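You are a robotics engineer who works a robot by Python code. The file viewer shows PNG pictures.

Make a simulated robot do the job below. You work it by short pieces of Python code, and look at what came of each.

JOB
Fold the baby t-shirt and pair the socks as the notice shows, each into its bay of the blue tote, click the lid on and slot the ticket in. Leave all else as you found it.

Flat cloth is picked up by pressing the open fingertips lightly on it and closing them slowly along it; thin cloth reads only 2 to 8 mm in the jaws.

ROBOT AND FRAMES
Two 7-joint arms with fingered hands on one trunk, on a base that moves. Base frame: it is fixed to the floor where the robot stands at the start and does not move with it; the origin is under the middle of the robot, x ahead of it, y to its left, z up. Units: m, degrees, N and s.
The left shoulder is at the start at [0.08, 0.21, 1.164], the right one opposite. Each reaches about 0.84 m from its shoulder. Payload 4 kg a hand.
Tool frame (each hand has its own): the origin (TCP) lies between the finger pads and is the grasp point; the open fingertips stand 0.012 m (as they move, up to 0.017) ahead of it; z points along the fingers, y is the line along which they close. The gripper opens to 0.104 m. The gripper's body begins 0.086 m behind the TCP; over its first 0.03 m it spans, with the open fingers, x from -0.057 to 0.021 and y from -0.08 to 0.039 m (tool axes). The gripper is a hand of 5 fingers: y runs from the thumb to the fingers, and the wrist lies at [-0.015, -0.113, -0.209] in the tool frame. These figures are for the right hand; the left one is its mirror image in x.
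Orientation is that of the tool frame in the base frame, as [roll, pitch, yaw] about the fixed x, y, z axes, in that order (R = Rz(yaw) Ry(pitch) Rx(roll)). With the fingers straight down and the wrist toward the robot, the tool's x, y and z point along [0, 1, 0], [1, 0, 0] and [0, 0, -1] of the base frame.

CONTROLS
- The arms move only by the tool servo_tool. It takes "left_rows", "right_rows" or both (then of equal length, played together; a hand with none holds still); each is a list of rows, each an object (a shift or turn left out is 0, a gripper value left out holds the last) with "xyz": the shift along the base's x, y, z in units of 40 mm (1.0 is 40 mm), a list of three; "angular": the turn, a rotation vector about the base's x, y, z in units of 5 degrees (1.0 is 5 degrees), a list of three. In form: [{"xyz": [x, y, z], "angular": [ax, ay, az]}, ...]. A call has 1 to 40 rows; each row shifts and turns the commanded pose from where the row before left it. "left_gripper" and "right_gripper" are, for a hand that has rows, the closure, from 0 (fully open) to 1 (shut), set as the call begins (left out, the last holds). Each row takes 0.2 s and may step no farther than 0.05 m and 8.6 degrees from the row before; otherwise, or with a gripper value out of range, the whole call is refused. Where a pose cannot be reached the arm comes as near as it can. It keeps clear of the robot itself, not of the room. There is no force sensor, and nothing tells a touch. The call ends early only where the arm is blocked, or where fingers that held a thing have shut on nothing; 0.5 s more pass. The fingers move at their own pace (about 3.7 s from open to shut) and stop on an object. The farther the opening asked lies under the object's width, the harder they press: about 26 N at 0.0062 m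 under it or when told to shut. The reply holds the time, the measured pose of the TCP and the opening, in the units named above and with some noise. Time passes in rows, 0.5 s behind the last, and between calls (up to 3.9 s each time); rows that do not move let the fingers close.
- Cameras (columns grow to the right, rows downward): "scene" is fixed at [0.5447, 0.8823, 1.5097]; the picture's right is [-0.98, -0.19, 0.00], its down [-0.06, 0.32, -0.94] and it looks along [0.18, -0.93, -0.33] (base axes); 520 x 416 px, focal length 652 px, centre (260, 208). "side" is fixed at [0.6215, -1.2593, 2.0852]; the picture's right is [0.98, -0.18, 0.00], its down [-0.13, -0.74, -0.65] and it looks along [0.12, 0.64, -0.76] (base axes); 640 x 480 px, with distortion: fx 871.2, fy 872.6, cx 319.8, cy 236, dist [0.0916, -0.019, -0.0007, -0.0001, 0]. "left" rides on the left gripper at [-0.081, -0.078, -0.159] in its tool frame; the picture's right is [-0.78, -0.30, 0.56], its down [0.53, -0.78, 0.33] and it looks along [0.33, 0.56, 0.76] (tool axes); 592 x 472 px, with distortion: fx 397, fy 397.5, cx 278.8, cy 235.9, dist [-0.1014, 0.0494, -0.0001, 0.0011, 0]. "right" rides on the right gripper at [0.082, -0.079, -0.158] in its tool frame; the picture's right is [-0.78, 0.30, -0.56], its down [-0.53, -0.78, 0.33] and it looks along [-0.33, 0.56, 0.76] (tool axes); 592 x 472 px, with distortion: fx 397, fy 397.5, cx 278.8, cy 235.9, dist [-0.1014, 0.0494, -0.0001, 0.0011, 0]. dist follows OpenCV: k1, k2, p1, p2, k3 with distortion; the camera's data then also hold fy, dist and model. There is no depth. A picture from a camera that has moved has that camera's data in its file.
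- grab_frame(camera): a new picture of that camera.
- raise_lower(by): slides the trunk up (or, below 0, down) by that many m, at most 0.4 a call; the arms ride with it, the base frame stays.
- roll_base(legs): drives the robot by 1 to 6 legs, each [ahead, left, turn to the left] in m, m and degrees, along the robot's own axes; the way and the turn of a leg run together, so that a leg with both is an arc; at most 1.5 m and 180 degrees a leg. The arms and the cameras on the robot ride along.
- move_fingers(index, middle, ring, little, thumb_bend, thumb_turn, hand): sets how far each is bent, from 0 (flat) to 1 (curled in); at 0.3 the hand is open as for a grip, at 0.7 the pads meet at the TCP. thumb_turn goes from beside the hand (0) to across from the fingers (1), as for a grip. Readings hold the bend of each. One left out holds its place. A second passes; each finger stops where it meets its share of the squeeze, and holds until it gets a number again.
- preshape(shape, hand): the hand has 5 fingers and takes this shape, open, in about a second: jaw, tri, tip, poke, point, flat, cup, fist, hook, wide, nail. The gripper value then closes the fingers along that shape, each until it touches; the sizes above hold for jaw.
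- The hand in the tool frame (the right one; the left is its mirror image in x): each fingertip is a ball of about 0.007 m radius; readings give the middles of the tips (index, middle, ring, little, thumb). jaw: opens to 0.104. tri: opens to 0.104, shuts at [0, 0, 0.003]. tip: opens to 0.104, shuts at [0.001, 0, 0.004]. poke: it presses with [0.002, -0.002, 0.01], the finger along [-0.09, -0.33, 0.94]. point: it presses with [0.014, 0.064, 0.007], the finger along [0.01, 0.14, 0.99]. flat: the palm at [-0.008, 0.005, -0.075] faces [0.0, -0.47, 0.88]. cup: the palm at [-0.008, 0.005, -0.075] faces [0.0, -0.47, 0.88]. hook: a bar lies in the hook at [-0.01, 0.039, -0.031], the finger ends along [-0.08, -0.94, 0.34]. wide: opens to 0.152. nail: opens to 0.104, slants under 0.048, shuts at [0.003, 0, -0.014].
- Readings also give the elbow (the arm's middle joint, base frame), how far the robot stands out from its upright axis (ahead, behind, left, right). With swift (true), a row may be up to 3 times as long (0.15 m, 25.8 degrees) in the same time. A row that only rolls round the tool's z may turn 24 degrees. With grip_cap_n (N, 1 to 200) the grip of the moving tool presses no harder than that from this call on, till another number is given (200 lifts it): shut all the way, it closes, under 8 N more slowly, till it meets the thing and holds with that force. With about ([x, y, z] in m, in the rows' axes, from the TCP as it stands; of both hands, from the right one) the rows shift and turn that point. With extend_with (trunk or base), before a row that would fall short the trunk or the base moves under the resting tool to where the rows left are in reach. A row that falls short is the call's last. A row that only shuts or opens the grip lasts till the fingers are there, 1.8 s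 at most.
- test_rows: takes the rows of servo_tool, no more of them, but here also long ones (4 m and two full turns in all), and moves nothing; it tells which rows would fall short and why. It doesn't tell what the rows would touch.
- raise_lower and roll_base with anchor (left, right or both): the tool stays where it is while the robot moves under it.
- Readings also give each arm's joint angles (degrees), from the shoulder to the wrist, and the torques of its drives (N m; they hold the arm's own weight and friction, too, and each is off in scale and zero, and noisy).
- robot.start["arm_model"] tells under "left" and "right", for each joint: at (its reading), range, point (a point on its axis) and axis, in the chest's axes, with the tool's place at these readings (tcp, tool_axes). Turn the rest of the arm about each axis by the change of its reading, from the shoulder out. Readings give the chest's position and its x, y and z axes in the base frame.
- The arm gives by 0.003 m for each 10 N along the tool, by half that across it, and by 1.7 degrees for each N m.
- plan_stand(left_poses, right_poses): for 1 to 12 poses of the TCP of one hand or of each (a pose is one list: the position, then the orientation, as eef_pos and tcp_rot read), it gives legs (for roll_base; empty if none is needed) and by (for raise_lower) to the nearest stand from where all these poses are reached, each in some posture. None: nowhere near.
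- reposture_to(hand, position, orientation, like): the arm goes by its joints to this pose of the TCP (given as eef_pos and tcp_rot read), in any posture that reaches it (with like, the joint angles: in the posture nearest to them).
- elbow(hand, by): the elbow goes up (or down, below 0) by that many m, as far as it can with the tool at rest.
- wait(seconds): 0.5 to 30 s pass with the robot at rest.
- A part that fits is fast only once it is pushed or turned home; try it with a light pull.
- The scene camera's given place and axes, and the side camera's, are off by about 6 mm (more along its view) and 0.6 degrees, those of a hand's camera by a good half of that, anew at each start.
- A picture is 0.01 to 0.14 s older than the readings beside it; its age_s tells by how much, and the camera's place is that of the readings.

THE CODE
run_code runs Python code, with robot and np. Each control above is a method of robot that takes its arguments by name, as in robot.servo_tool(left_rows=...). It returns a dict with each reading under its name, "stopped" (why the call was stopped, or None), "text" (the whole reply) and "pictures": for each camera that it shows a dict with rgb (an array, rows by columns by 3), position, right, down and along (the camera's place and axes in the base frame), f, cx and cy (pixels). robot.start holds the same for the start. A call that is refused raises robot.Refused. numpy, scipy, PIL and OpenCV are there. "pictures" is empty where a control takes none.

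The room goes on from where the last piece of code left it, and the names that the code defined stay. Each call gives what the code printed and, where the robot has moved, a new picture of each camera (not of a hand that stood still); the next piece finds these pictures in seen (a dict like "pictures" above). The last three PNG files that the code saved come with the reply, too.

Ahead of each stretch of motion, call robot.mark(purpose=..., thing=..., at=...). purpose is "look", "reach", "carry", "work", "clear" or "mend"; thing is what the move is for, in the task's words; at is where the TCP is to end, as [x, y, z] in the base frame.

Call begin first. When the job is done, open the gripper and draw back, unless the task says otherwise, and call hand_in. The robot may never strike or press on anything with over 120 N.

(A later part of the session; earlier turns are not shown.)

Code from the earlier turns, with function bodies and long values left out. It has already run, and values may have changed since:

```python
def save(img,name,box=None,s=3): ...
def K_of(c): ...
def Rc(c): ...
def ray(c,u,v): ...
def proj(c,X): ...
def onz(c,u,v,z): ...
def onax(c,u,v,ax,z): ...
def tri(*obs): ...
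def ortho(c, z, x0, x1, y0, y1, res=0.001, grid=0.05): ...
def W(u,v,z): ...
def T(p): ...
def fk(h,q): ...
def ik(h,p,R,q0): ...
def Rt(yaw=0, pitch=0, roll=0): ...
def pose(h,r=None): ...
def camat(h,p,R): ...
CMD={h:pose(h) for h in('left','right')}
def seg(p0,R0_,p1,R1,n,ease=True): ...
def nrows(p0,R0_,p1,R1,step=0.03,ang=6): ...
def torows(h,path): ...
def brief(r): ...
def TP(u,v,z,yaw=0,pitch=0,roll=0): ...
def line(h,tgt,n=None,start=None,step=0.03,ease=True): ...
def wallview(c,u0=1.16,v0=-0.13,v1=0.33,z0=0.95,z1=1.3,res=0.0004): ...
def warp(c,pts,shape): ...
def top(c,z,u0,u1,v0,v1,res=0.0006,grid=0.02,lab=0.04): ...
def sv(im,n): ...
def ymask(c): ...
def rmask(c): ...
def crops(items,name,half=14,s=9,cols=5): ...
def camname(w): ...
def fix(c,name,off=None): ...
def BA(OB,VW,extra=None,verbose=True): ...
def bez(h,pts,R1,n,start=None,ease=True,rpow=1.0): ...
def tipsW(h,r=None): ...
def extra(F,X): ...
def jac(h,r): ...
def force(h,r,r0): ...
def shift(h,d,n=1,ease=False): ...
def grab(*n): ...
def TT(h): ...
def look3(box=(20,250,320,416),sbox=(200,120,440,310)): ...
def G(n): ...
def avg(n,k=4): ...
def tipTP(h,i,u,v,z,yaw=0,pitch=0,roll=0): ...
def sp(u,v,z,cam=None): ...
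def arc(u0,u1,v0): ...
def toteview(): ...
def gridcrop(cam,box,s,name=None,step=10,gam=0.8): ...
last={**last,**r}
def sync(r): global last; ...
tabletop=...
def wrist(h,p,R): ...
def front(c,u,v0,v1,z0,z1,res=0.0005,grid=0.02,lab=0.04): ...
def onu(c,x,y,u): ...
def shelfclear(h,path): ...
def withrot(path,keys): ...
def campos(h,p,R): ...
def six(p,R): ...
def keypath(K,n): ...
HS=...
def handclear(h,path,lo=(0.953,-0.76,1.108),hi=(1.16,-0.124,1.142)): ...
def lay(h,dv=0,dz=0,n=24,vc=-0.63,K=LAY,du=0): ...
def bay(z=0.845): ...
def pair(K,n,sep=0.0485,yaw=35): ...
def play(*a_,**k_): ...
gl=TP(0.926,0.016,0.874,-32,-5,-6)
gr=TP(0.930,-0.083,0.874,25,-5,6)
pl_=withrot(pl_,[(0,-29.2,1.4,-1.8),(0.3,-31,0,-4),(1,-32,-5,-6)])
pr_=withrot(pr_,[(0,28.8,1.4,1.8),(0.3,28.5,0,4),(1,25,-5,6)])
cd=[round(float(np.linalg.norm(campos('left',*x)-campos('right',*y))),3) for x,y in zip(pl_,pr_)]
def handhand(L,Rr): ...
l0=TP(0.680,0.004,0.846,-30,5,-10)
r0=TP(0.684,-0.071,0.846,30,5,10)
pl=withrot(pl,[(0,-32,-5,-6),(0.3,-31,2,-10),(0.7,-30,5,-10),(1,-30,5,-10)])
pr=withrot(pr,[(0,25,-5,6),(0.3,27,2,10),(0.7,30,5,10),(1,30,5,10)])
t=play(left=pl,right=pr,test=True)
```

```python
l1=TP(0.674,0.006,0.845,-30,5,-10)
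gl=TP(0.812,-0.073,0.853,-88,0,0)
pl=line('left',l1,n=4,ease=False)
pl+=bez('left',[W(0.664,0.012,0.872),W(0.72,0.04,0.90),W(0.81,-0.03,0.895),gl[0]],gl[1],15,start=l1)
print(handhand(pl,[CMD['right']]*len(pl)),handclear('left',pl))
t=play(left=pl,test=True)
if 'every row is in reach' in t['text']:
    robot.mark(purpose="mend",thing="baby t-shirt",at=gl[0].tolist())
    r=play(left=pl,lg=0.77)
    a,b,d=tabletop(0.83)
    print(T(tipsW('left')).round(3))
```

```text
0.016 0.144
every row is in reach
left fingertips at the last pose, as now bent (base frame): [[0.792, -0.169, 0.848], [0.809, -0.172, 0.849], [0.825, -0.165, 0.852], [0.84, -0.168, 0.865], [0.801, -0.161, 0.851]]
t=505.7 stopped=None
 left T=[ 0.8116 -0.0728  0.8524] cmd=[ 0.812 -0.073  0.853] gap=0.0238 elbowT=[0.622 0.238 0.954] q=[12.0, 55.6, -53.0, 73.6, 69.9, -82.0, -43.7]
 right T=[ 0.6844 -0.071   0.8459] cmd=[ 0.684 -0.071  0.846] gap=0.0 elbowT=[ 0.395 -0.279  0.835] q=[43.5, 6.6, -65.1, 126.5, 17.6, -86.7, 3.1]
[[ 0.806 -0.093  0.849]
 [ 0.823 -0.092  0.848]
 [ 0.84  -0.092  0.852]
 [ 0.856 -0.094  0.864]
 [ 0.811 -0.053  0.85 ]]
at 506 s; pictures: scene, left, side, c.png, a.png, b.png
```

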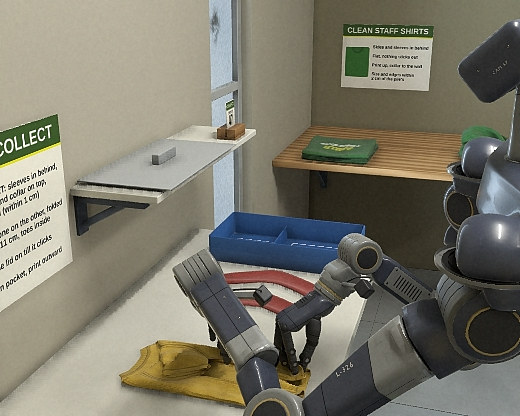

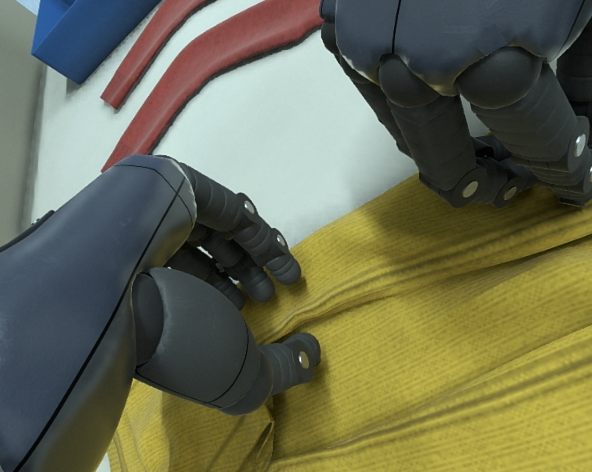

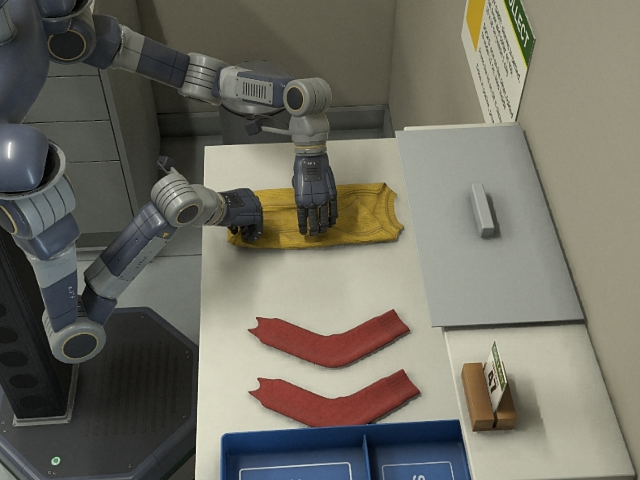

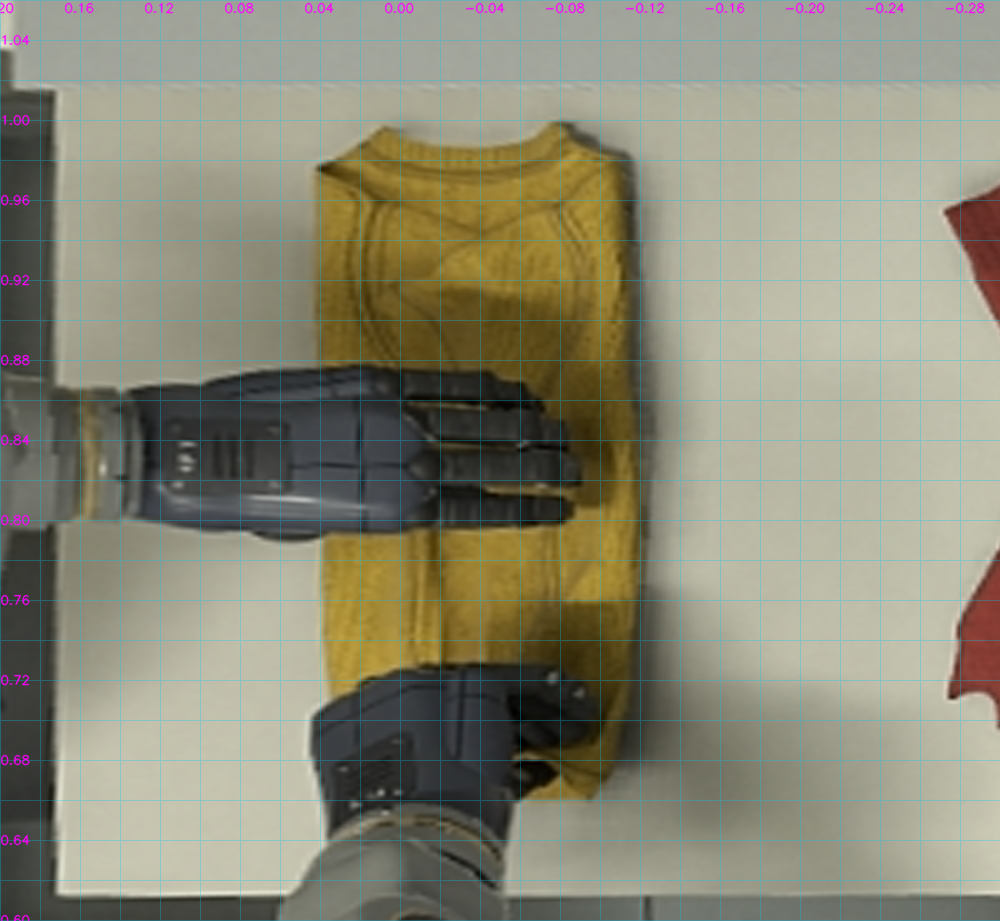

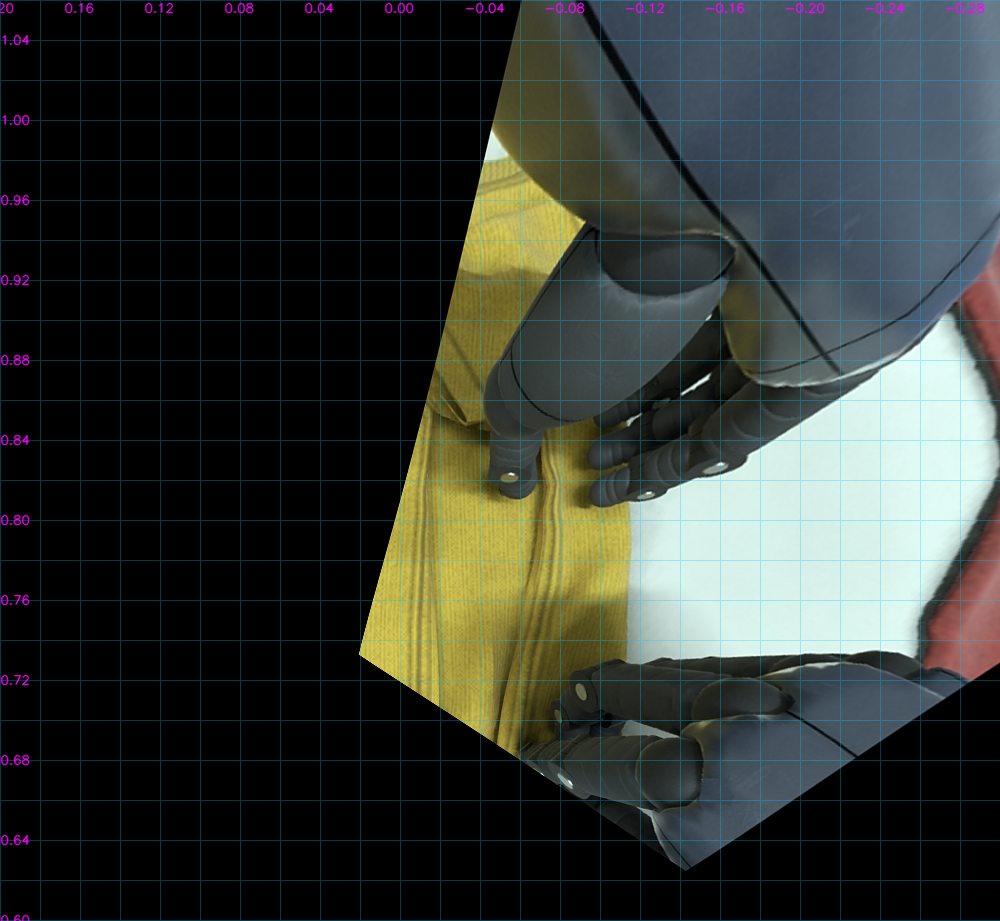

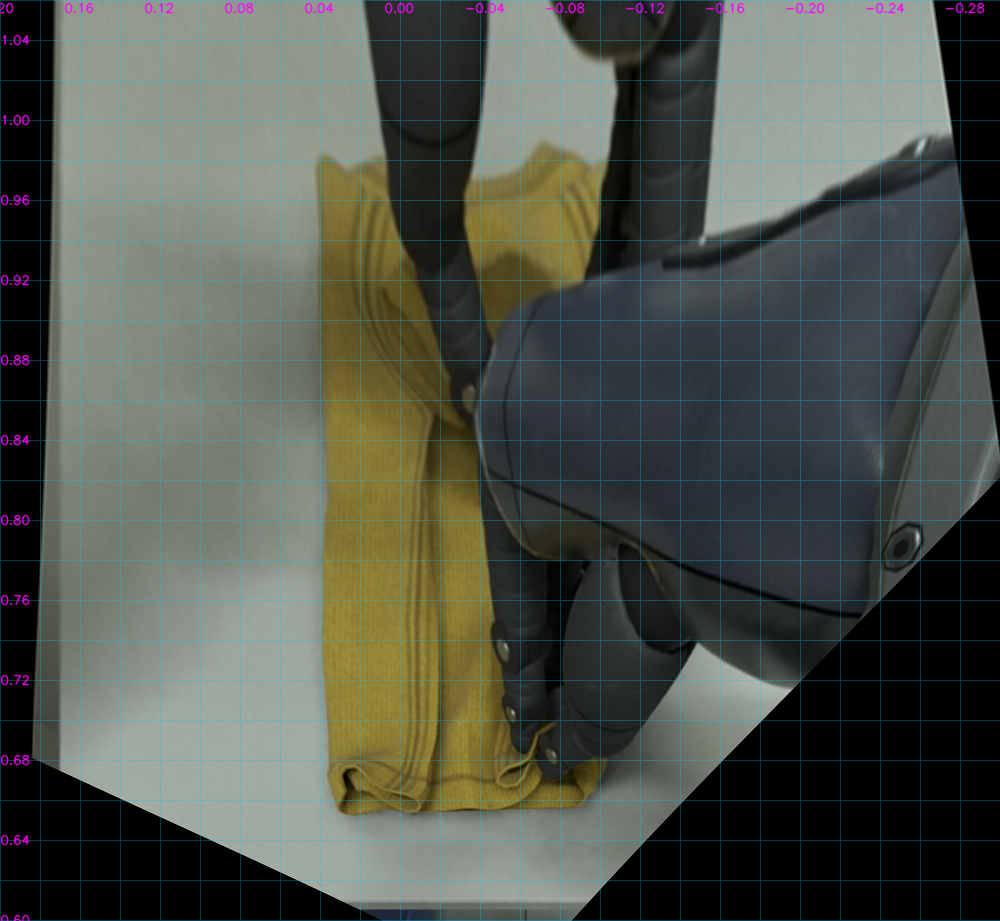

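```python
l0=TP(0.812,-0.073,0.8345,-88,0,0);l1=TP(0.812,-0.080,0.8345,-88,0,0);l2=TP(0.812,-0.060,0.843,-88,8,0)
robot.mark(purpose="mend",thing="baby t-shirt",at=l2[0].tolist())
r=play(left=line('left',l0,n=4),quiet=True)
r=play(left=line('left',l1,n=3,ease=False)+[l1]*3+bez('left',[W(0.812,-0.078,0.845),l2[0]],l2[1],6,start=l1),lg=1)
a,b,d=tabletop(0.83)
```

```text
t=509.8 stopped=None
 left T=[ 0.8119 -0.0591  0.8425] cmd=[ 0.812 -0.06   0.843] gap=0.0 elbowT=[0.595 0.25  0.929] q=[16.9, 49.5, -50.1, 75.2, 73.1, -79.6, -51.3]
 right T=[ 0.6843 -0.0709  0.846 ] cmd=[ 0.684 -0.071  0.846] gap=0.0 elbowT=[ 0.395 -0.279  0.835] q=[43.5, 6.6, -65.1, 126.5, 17.6, -86.7, 3.2]
at 511 s; pictures: scene, left, side, c.png, a.png, b.png
```

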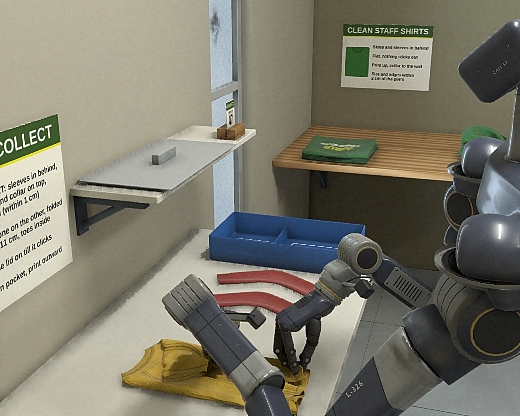

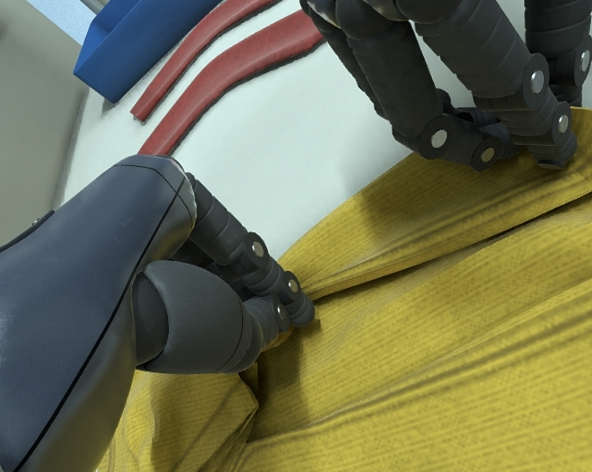

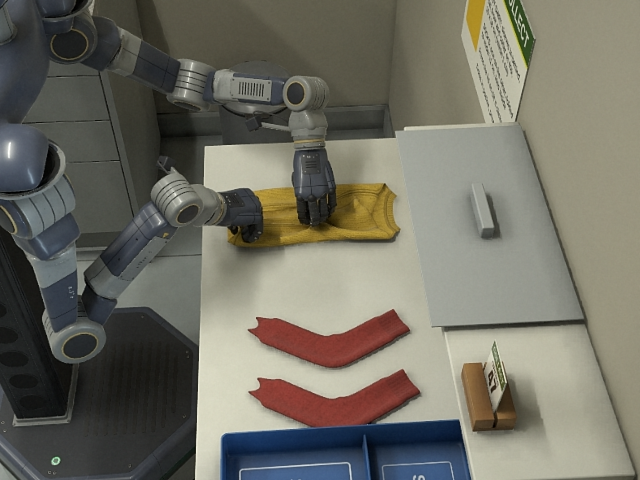

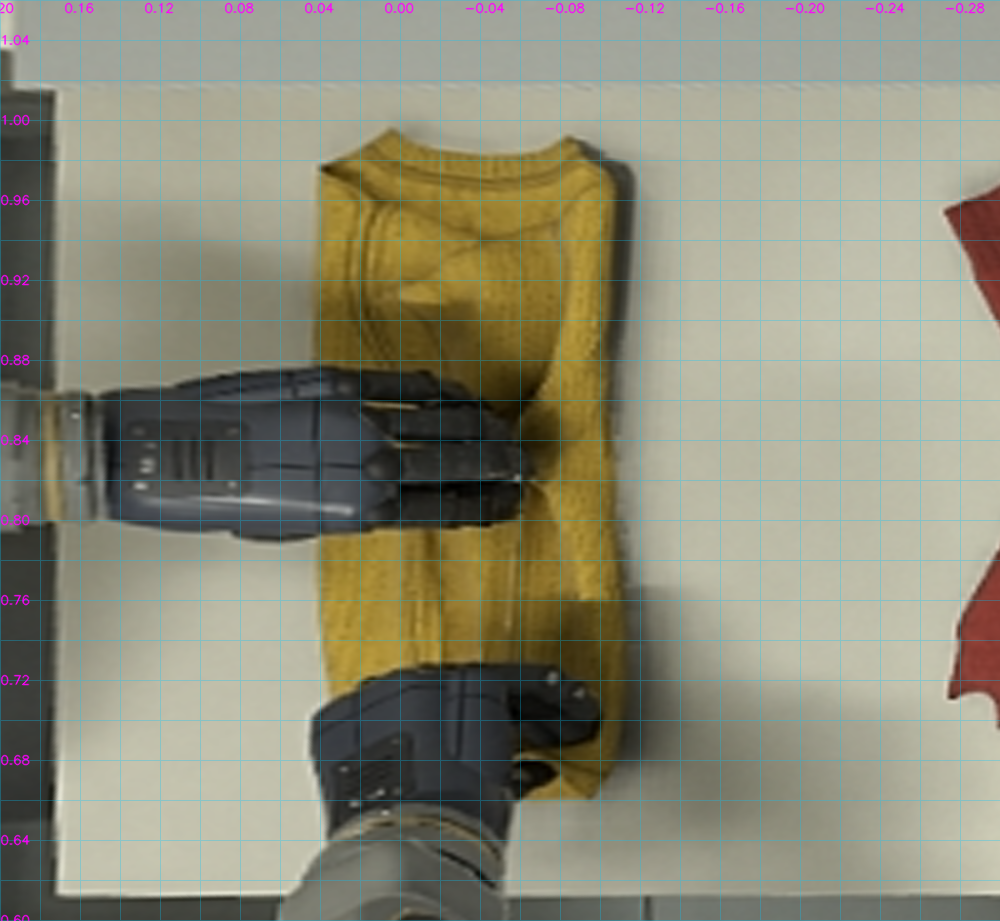

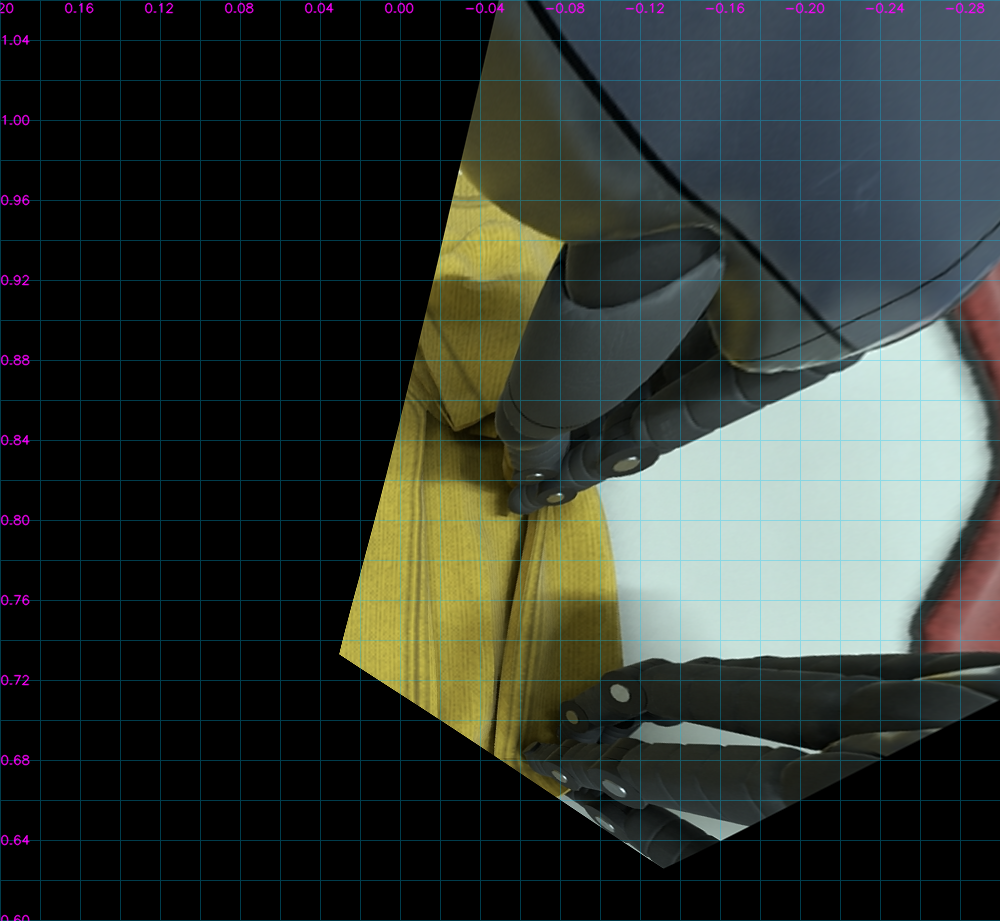

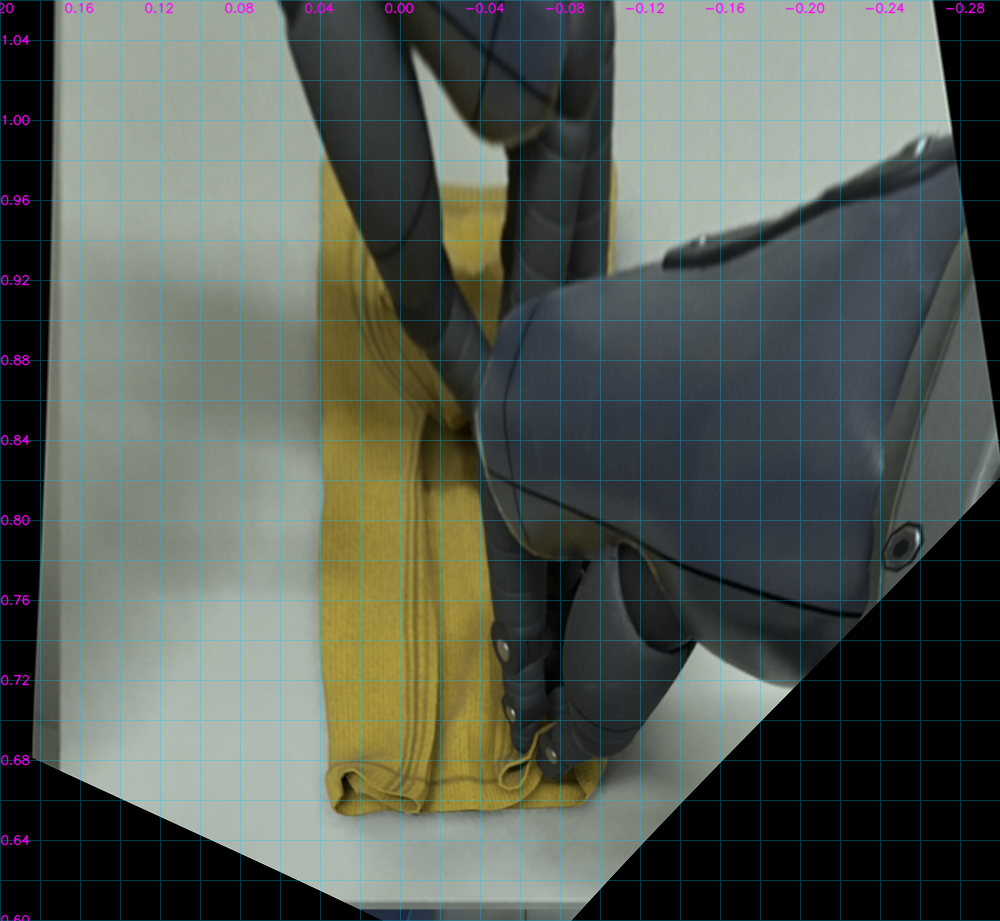

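```python
e=avg('scene',8);d=avg('side',8);a=avg('left',3);b=avg('right',3)
gridcrop(e,(110,325,260,410),7,'a.png');gridcrop(d,(220,170,420,260),6,'b.png');save(b['rgb'],'c.png',(60,40,420,400),3)
```

```text
at 511 s; pictures: a.png, b.png, c.png
```

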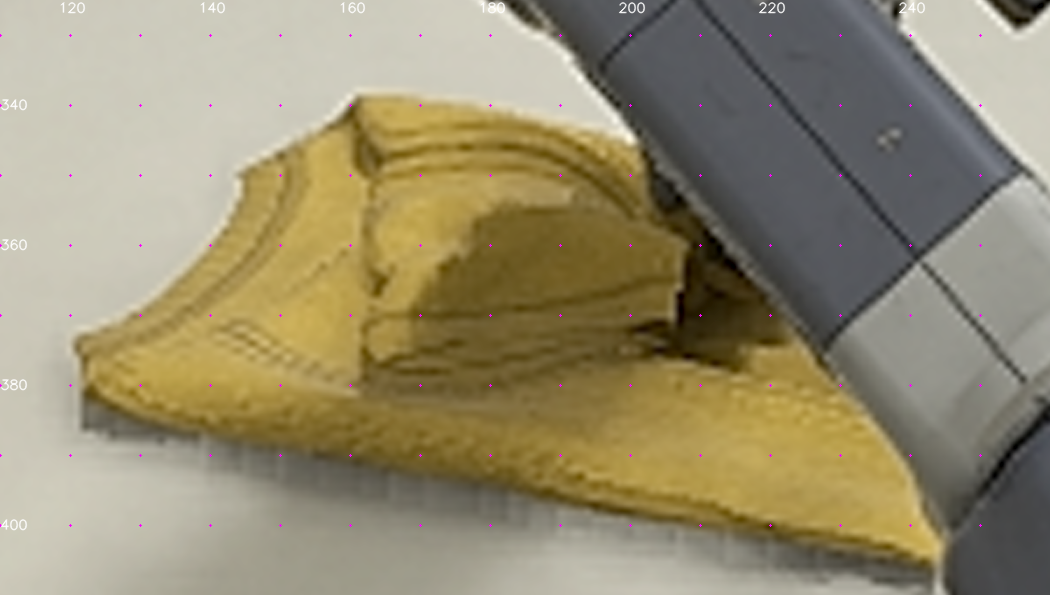

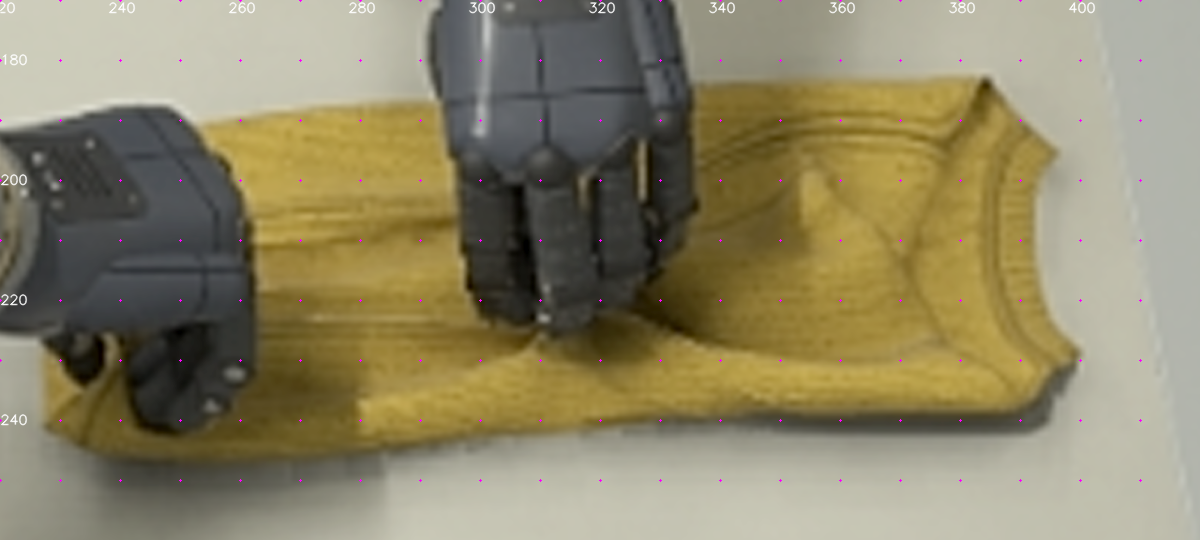

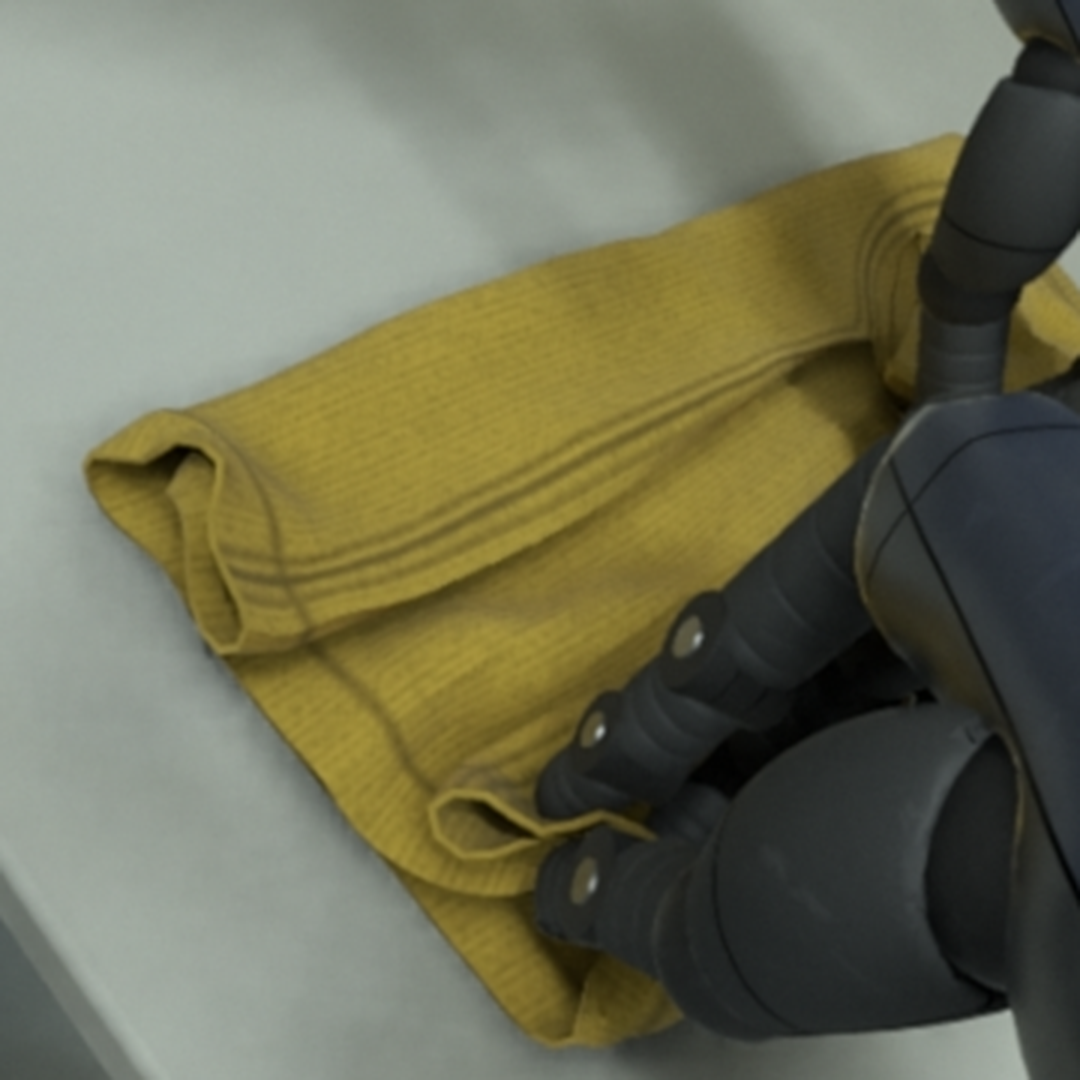

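```python
l2=TP(0.814,-0.050,0.842,-88,14,0);l3=TP(0.814,-0.048,0.846,-88,16,0);l4=TP(0.80,-0.02,0.878,-80,10,0)
pl=bez('left',[W(0.813,-0.066,0.862),W(0.814,-0.05,0.86),l2[0]],l2[1],8)
pl2=line('left',l3,n=4,start=l2,ease=False)+bez('left',[W(0.814,-0.035,0.858),l4[0]],l4[1],6,start=l3)
r1=TP(0.678,-0.072,0.845,30,5,10);r2=TP(0.676,-0.085,0.872,30,3,4)
pr2=line('right',r1,n=4,ease=False)+bez('right',[W(0.670,-0.074,0.865),r2[0]],r2[1],6,start=r1)
t=play(left=pl+pl2,right=[CMD['right']]*8+pr2,test=True)
if 'every row is in reach' in t['text']:
    robot.mark(purpose="mend",thing="baby t-shirt",at=l2[0].tolist())
    r=play(left=pl,quiet=True)
    r=play(left=pl2,right=pr2,lg=0.72,rg=0.70)
    a,b,d=tabletop(0.83)
```

```text
every row is in reach
left fingertips at the last pose, as now bent (base frame): [[0.786, -0.104, 0.876], [0.807, -0.11, 0.875], [0.819, -0.106, 0.878], [0.835, -0.104, 0.89], [0.796, -0.11, 0.879]]
right fingertips at the last pose, as now bent (base frame): [[0.664, -0.152, 0.868], [0.671, -0.17, 0.867], [0.673, -0.185, 0.869], [0.682, -0.198, 0.882], [0.654, -0.163, 0.867]]
t=514.9 stopped=None
 left T=[ 0.7994 -0.0189  0.8773] cmd=[ 0.8   -0.02   0.878] gap=0.0286 elbowT=[0.571 0.277 0.918] q=[25.9, 46.6, -49.1, 87.3, 71.5, -82.7, -42.7]
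 right T=[ 0.6764 -0.0854  0.8726] cmd=[ 0.676 -0.085  0.872] gap=0.0327 elbowT=[ 0.446 -0.313  0.845] q=[36.5, 17.9, -63.8, 130.6, 17.8, -96.3, 12.2]
at 515 s; pictures: scene, right, left, side, c.png, a.png, b.png
```

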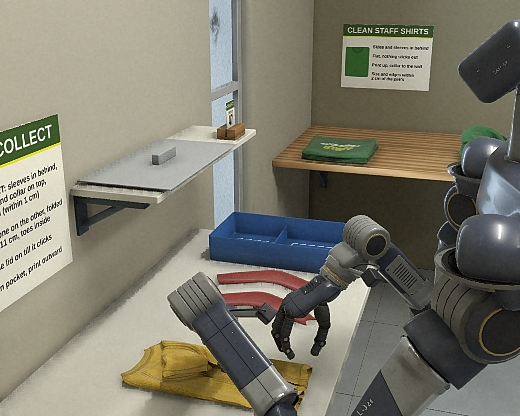

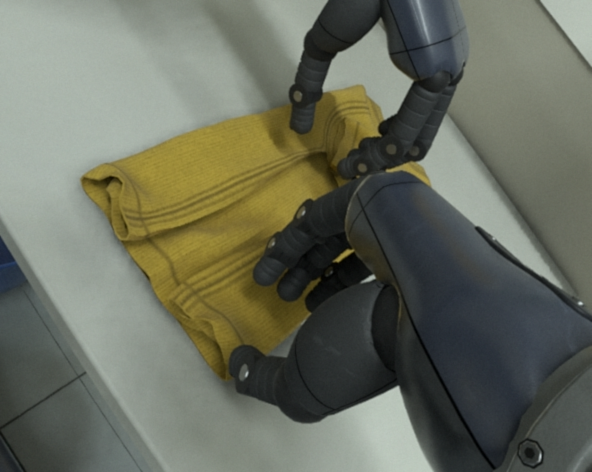

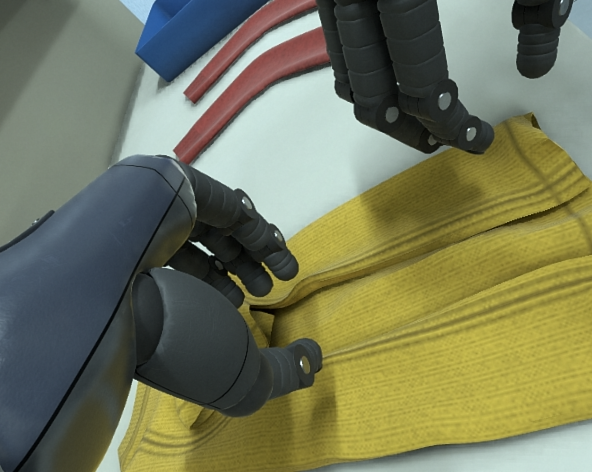

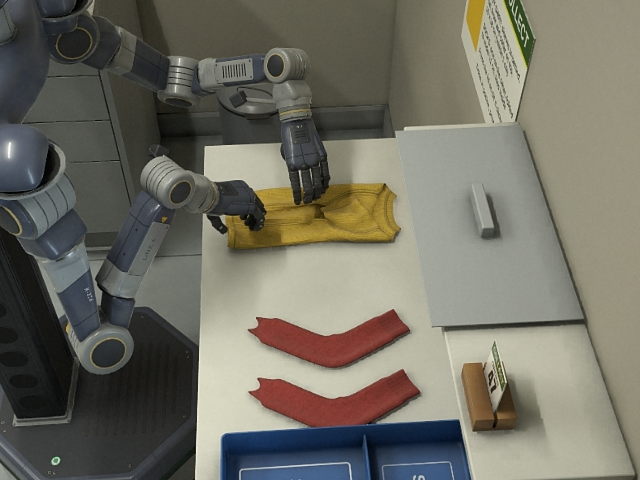

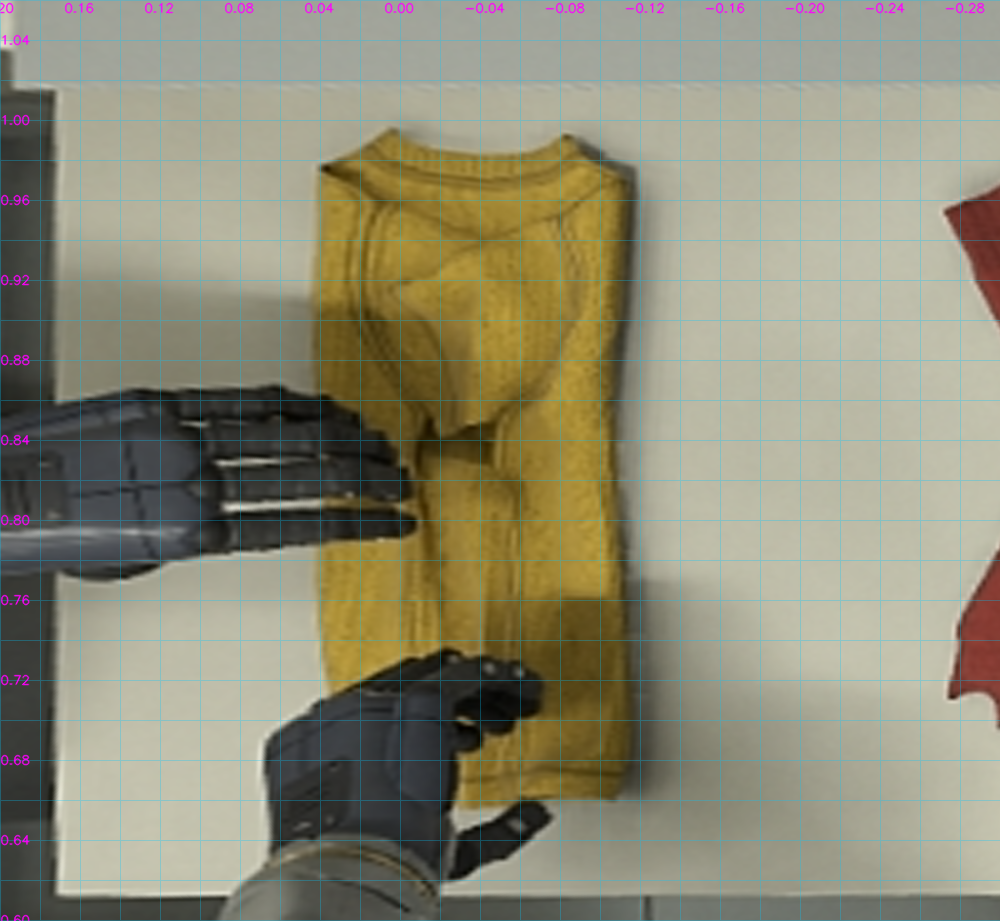

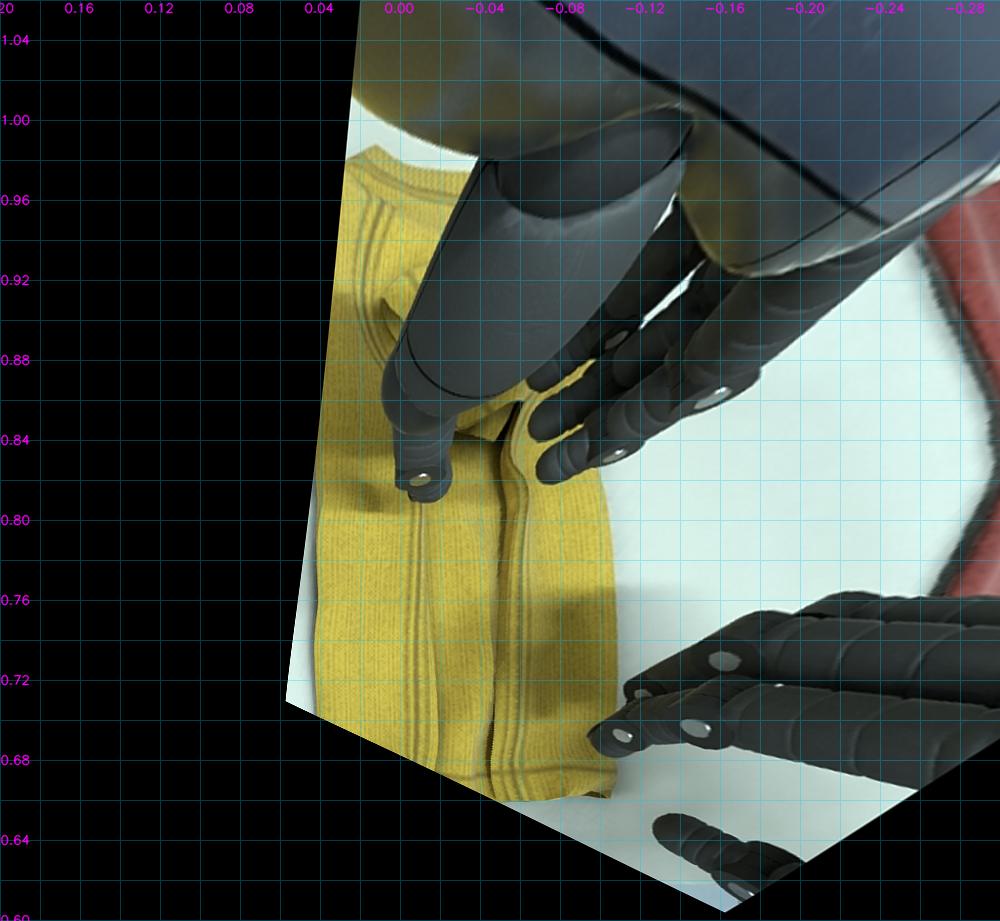

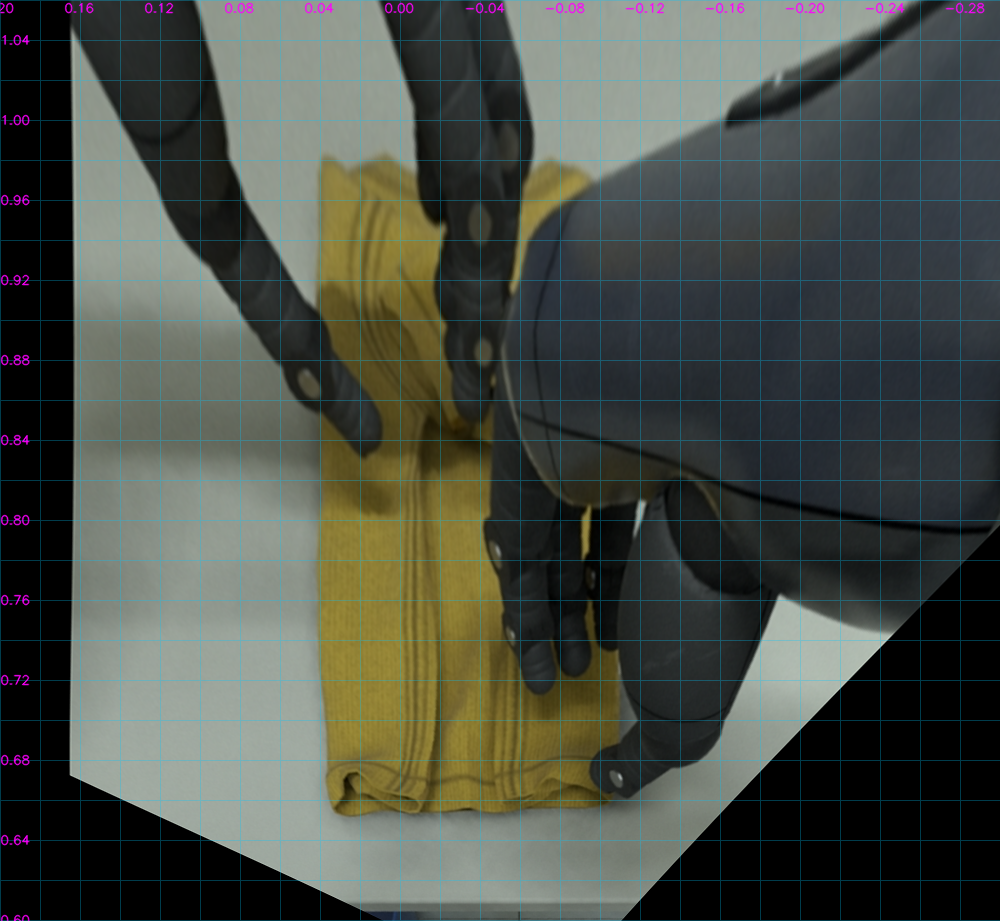

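```python
ql=TP(0.667,0.013,0.858,-30,8,-3);qr=TP(0.671,-0.083,0.858,30,8,3)
pl=bez('left',[W(0.76,0.04,0.90),W(0.67,0.04,0.89),ql[0]],ql[1],13)
pr=line('right',qr,n=13)
dl0=TP(0.667,0.013,0.8315,-30,8,-3);dr0=TP(0.671,-0.083,0.8315,30,8,3)
dl=line('left',dl0,n=4,start=ql);dr=line('right',dr0,n=4,start=qr)
l0=TP(0.677,0.007,0.8305,-30,5,-6);r0=TP(0.681,-0.077,0.8305,30,5,6)
cl=line('left',l0,n=3,start=dl0,ease=False)+[l0]*4;cr=line('right',r0,n=3,start=dr0,ease=False)+[r0]*4
print(handhand(pl+dl+cl,pr+dr+cr),[round(float(np.linalg.norm(campos('left',*x)-campos('right',*y))),3) for x,y in zip(pl+dl+cl,pr+dr+cr)])
t=play(left=pl+dl+cl,right=pr+dr+cr,test=True)
if 'every row is in reach' in t['text']:
    robot.mark(purpose="reach",thing="baby t-shirt",at=r0[0].tolist())
    r=play(left=pl+dl,right=pr+dr,lg=0.70,rg=0.70)
    r=play(left=cl,right=cr,lg=1,rg=1)
    a,b=avg('left',2),avg('right',2);d=avg('side',3)
    save(np.hstack([a['rgb'][60:420,200:520],b['rgb'][60:420,40:360]]),'c.png',None,2.2);sv(top(d,0.828,0.63,1.03,-0.16,0.08,res=0.0004),'a.png')
```

```text
0.007 [0.19, 0.185, 0.179, 0.171, 0.161, 0.15, 0.137, 0.125, 0.112, 0.099, 0.087, 0.076, 0.068, 0.068, 0.068, 0.068, 0.068, 0.066, 0.064, 0.063, 0.063, 0.063, 0.063, 0.063]
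every row is in reach
left fingertips at the last pose, as now bent (base frame): [[0.687, -0.085, 0.829], [0.698, -0.072, 0.828], [0.708, -0.058, 0.83], [0.718, -0.045, 0.84], [0.655, -0.054, 0.826]]
right fingertips at the last pose, as now bent (base frame): [[0.687, -0.137, 0.829], [0.694, -0.152, 0.827], [0.701, -0.168, 0.828], [0.708, -0.182, 0.84], [0.647, -0.161, 0.825]]
t=518.7 stopped=None
 left T=[0.665  0.0144 0.835 ] cmd=[0.667  0.013  0.8315] gap=0.0313 elbowT=[0.313 0.116 0.849] q=[46.5, -16.0, -59.8, 131.6, 4.7, -82.0, -20.7]
 right T=[ 0.6695 -0.0835  0.8343] cmd=[ 0.671  -0.083   0.8315] gap=0.0329 elbowT=[ 0.319 -0.202  0.846] q=[45.9, -14.0, -61.9, 130.4, 3.6, -81.1, -17.5]
t=520.6 stopped=None
 left T=[0.6765 0.0072 0.8342] cmd=[0.677  0.007  0.8305] gap=0.0 elbowT=[0.356 0.16  0.835] q=[50.0, -4.3, -67.5, 128.0, 9.8, -85.6, -9.0]
 right T=[ 0.6809 -0.0774  0.834 ] cmd=[ 0.681  -0.077   0.8305] gap=0.0 elbowT=[ 0.365 -0.249  0.834] q=[48.9, -1.5, -68.9, 126.9, 10.1, -84.7, -5.3]
at 522 s; pictures: scene, right, left, side, c.png, a.png
```

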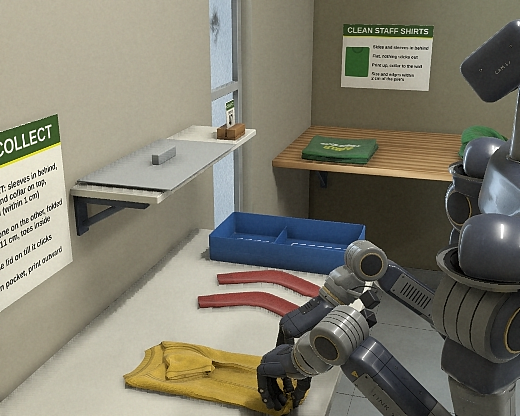

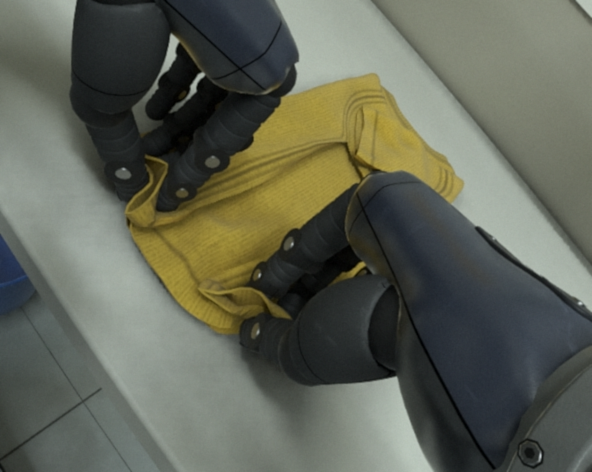

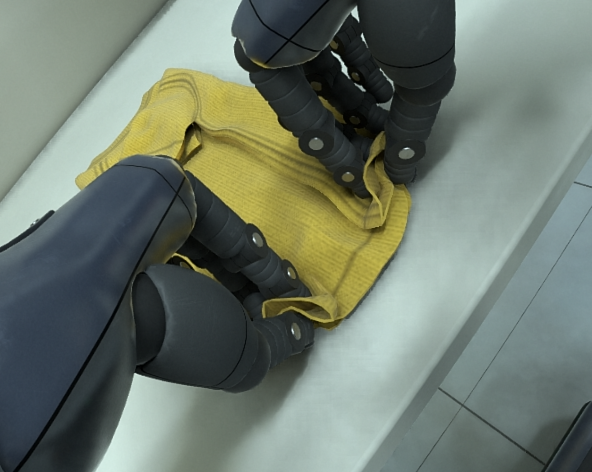

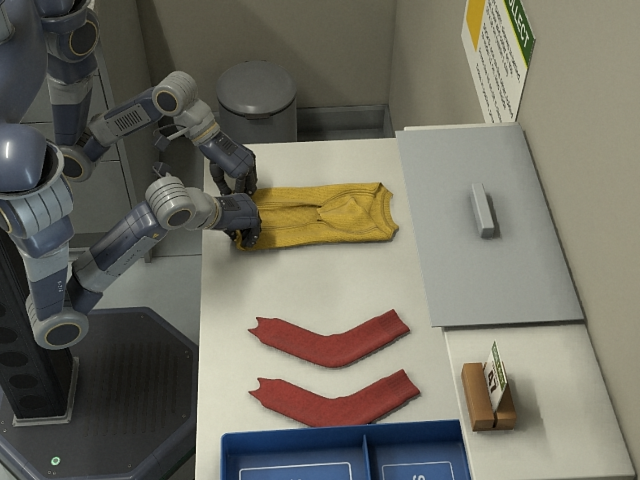

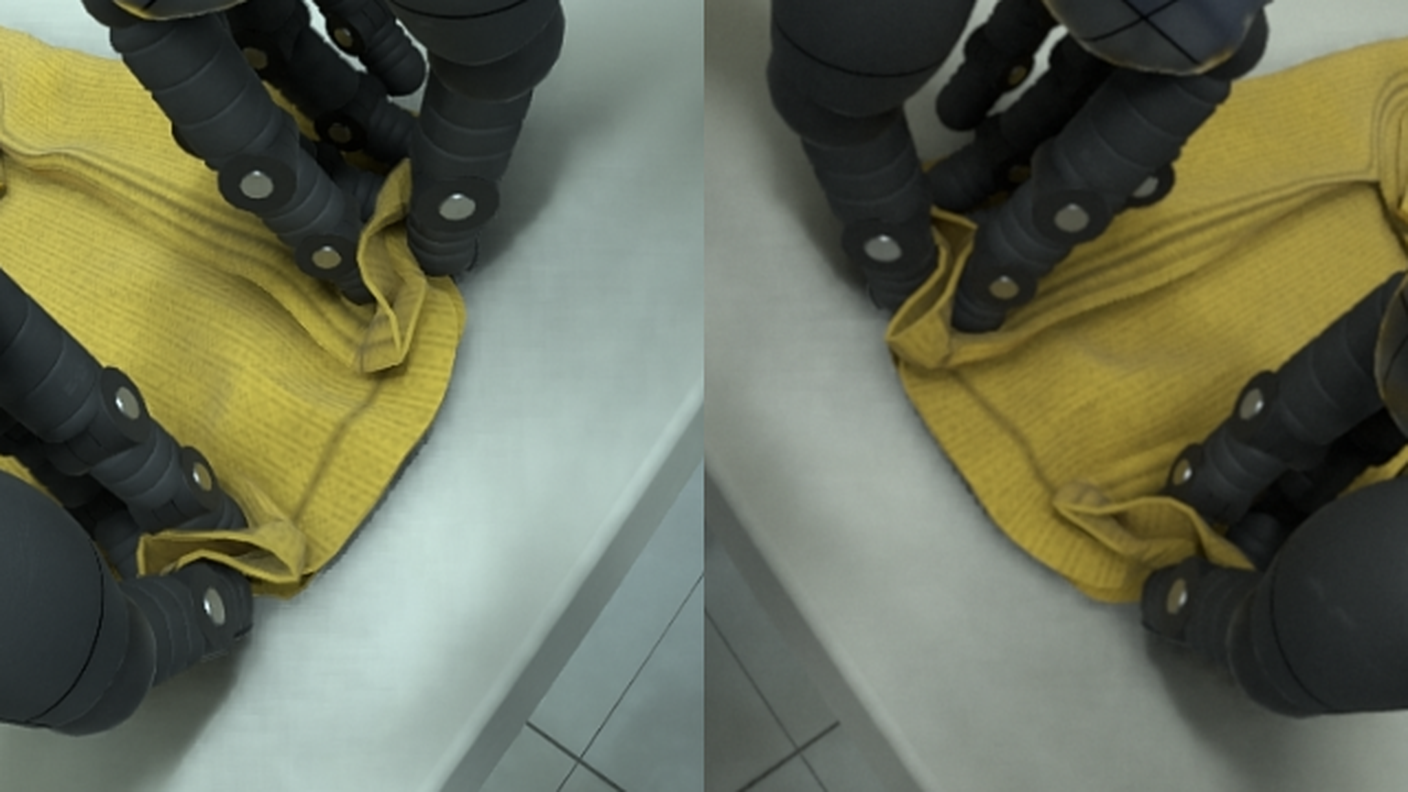

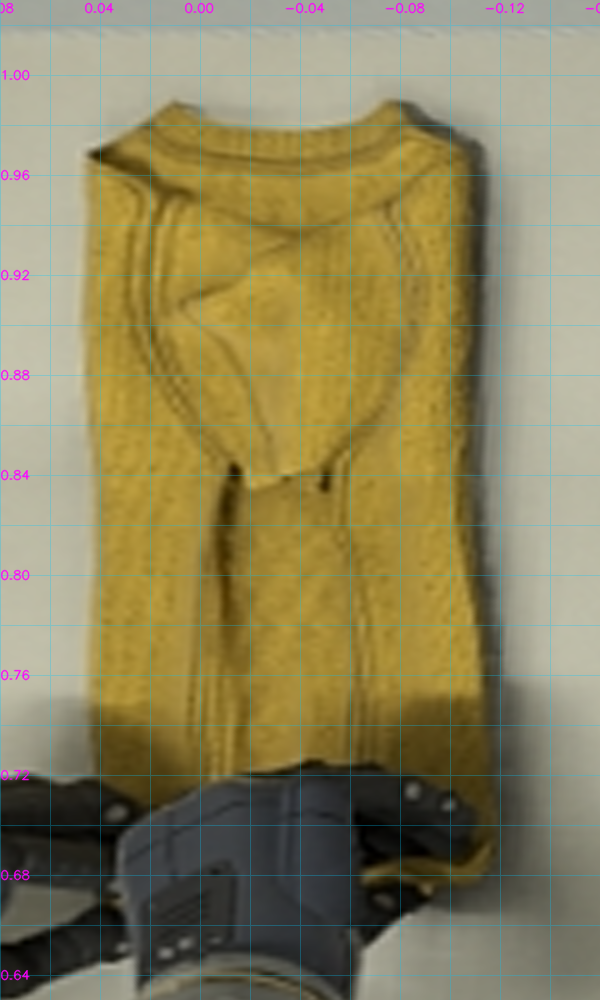

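```python
gl=TP(0.918,0.005,0.872,-29,-5,-10);gr=TP(0.921,-0.068,0.872,27,-5,10)
pl=bez('left',[W(0.688,0.003,0.92),W(0.800,0.003,1.012),W(0.896,0.005,0.932),gl[0]],gl[1],24,start=l0)
pr=bez('right',[W(0.692,-0.067,0.92),W(0.803,-0.066,1.012),W(0.899,-0.068,0.932),gr[0]],gr[1],24,start=r0)
pl=withrot(pl,[(0,-30,5,-6),(0.25,-30,3,-10),(1,-29,-5,-10)]);pr=withrot(pr,[(0,30,5,6),(0.25,30,3,10),(1,27,-5,10)])
cd=[round(float(np.linalg.norm(campos('left',*x)-campos('right',*y))),3) for x,y in zip(pl,pr)];print(handclear('right',pr),handhand(pl,pr),cd)
t=play(left=pl,right=pr,test=True)
if 'every row is in reach' in t['text'] and handclear('right',pr)>0.01 and min(cd)>0.047:
    robot.mark(purpose="work",thing="baby t-shirt",at=gr[0].tolist())
    r=play(left=pl,right=pr)
    a,b=avg('left',2),avg('right',2);d=avg('side',3);e=avg('scene',4)
    sv(np.hstack([top(a,0.835,0.78,1.04,-0.15,0.07,res=0.00035),top(b,0.835,0.78,1.04,-0.15,0.07,res=0.00035)]),'a.png')
    sv(top(d,0.828,0.78,1.04,-0.17,0.07,res=0.00035),'b.png');save(e['rgb'],'c.png',(100,310,230,410),8)
```

```text
0.033 -0.014 [0.065, 0.067, 0.069, 0.071, 0.071, 0.07, 0.067, 0.065, 0.064, 0.062, 0.06, 0.059, 0.058, 0.056, 0.055, 0.054, 0.053, 0.051, 0.05, 0.049, 0.047, 0.045, 0.044, 0.042]
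every row is in reach
left fingertips at the last pose, as now bent (base frame): [[0.911, -0.103, 0.869], [0.921, -0.089, 0.868], [0.929, -0.073, 0.867], [0.941, -0.061, 0.876], [0.903, -0.09, 0.87]]
right fingertips at the last pose, as now bent (base frame): [[0.91, -0.159, 0.867], [0.918, -0.177, 0.866], [0.918, -0.195, 0.867], [0.926, -0.209, 0.876], [0.9, -0.172, 0.868]]
at 524 s; pictures: scene, side
```

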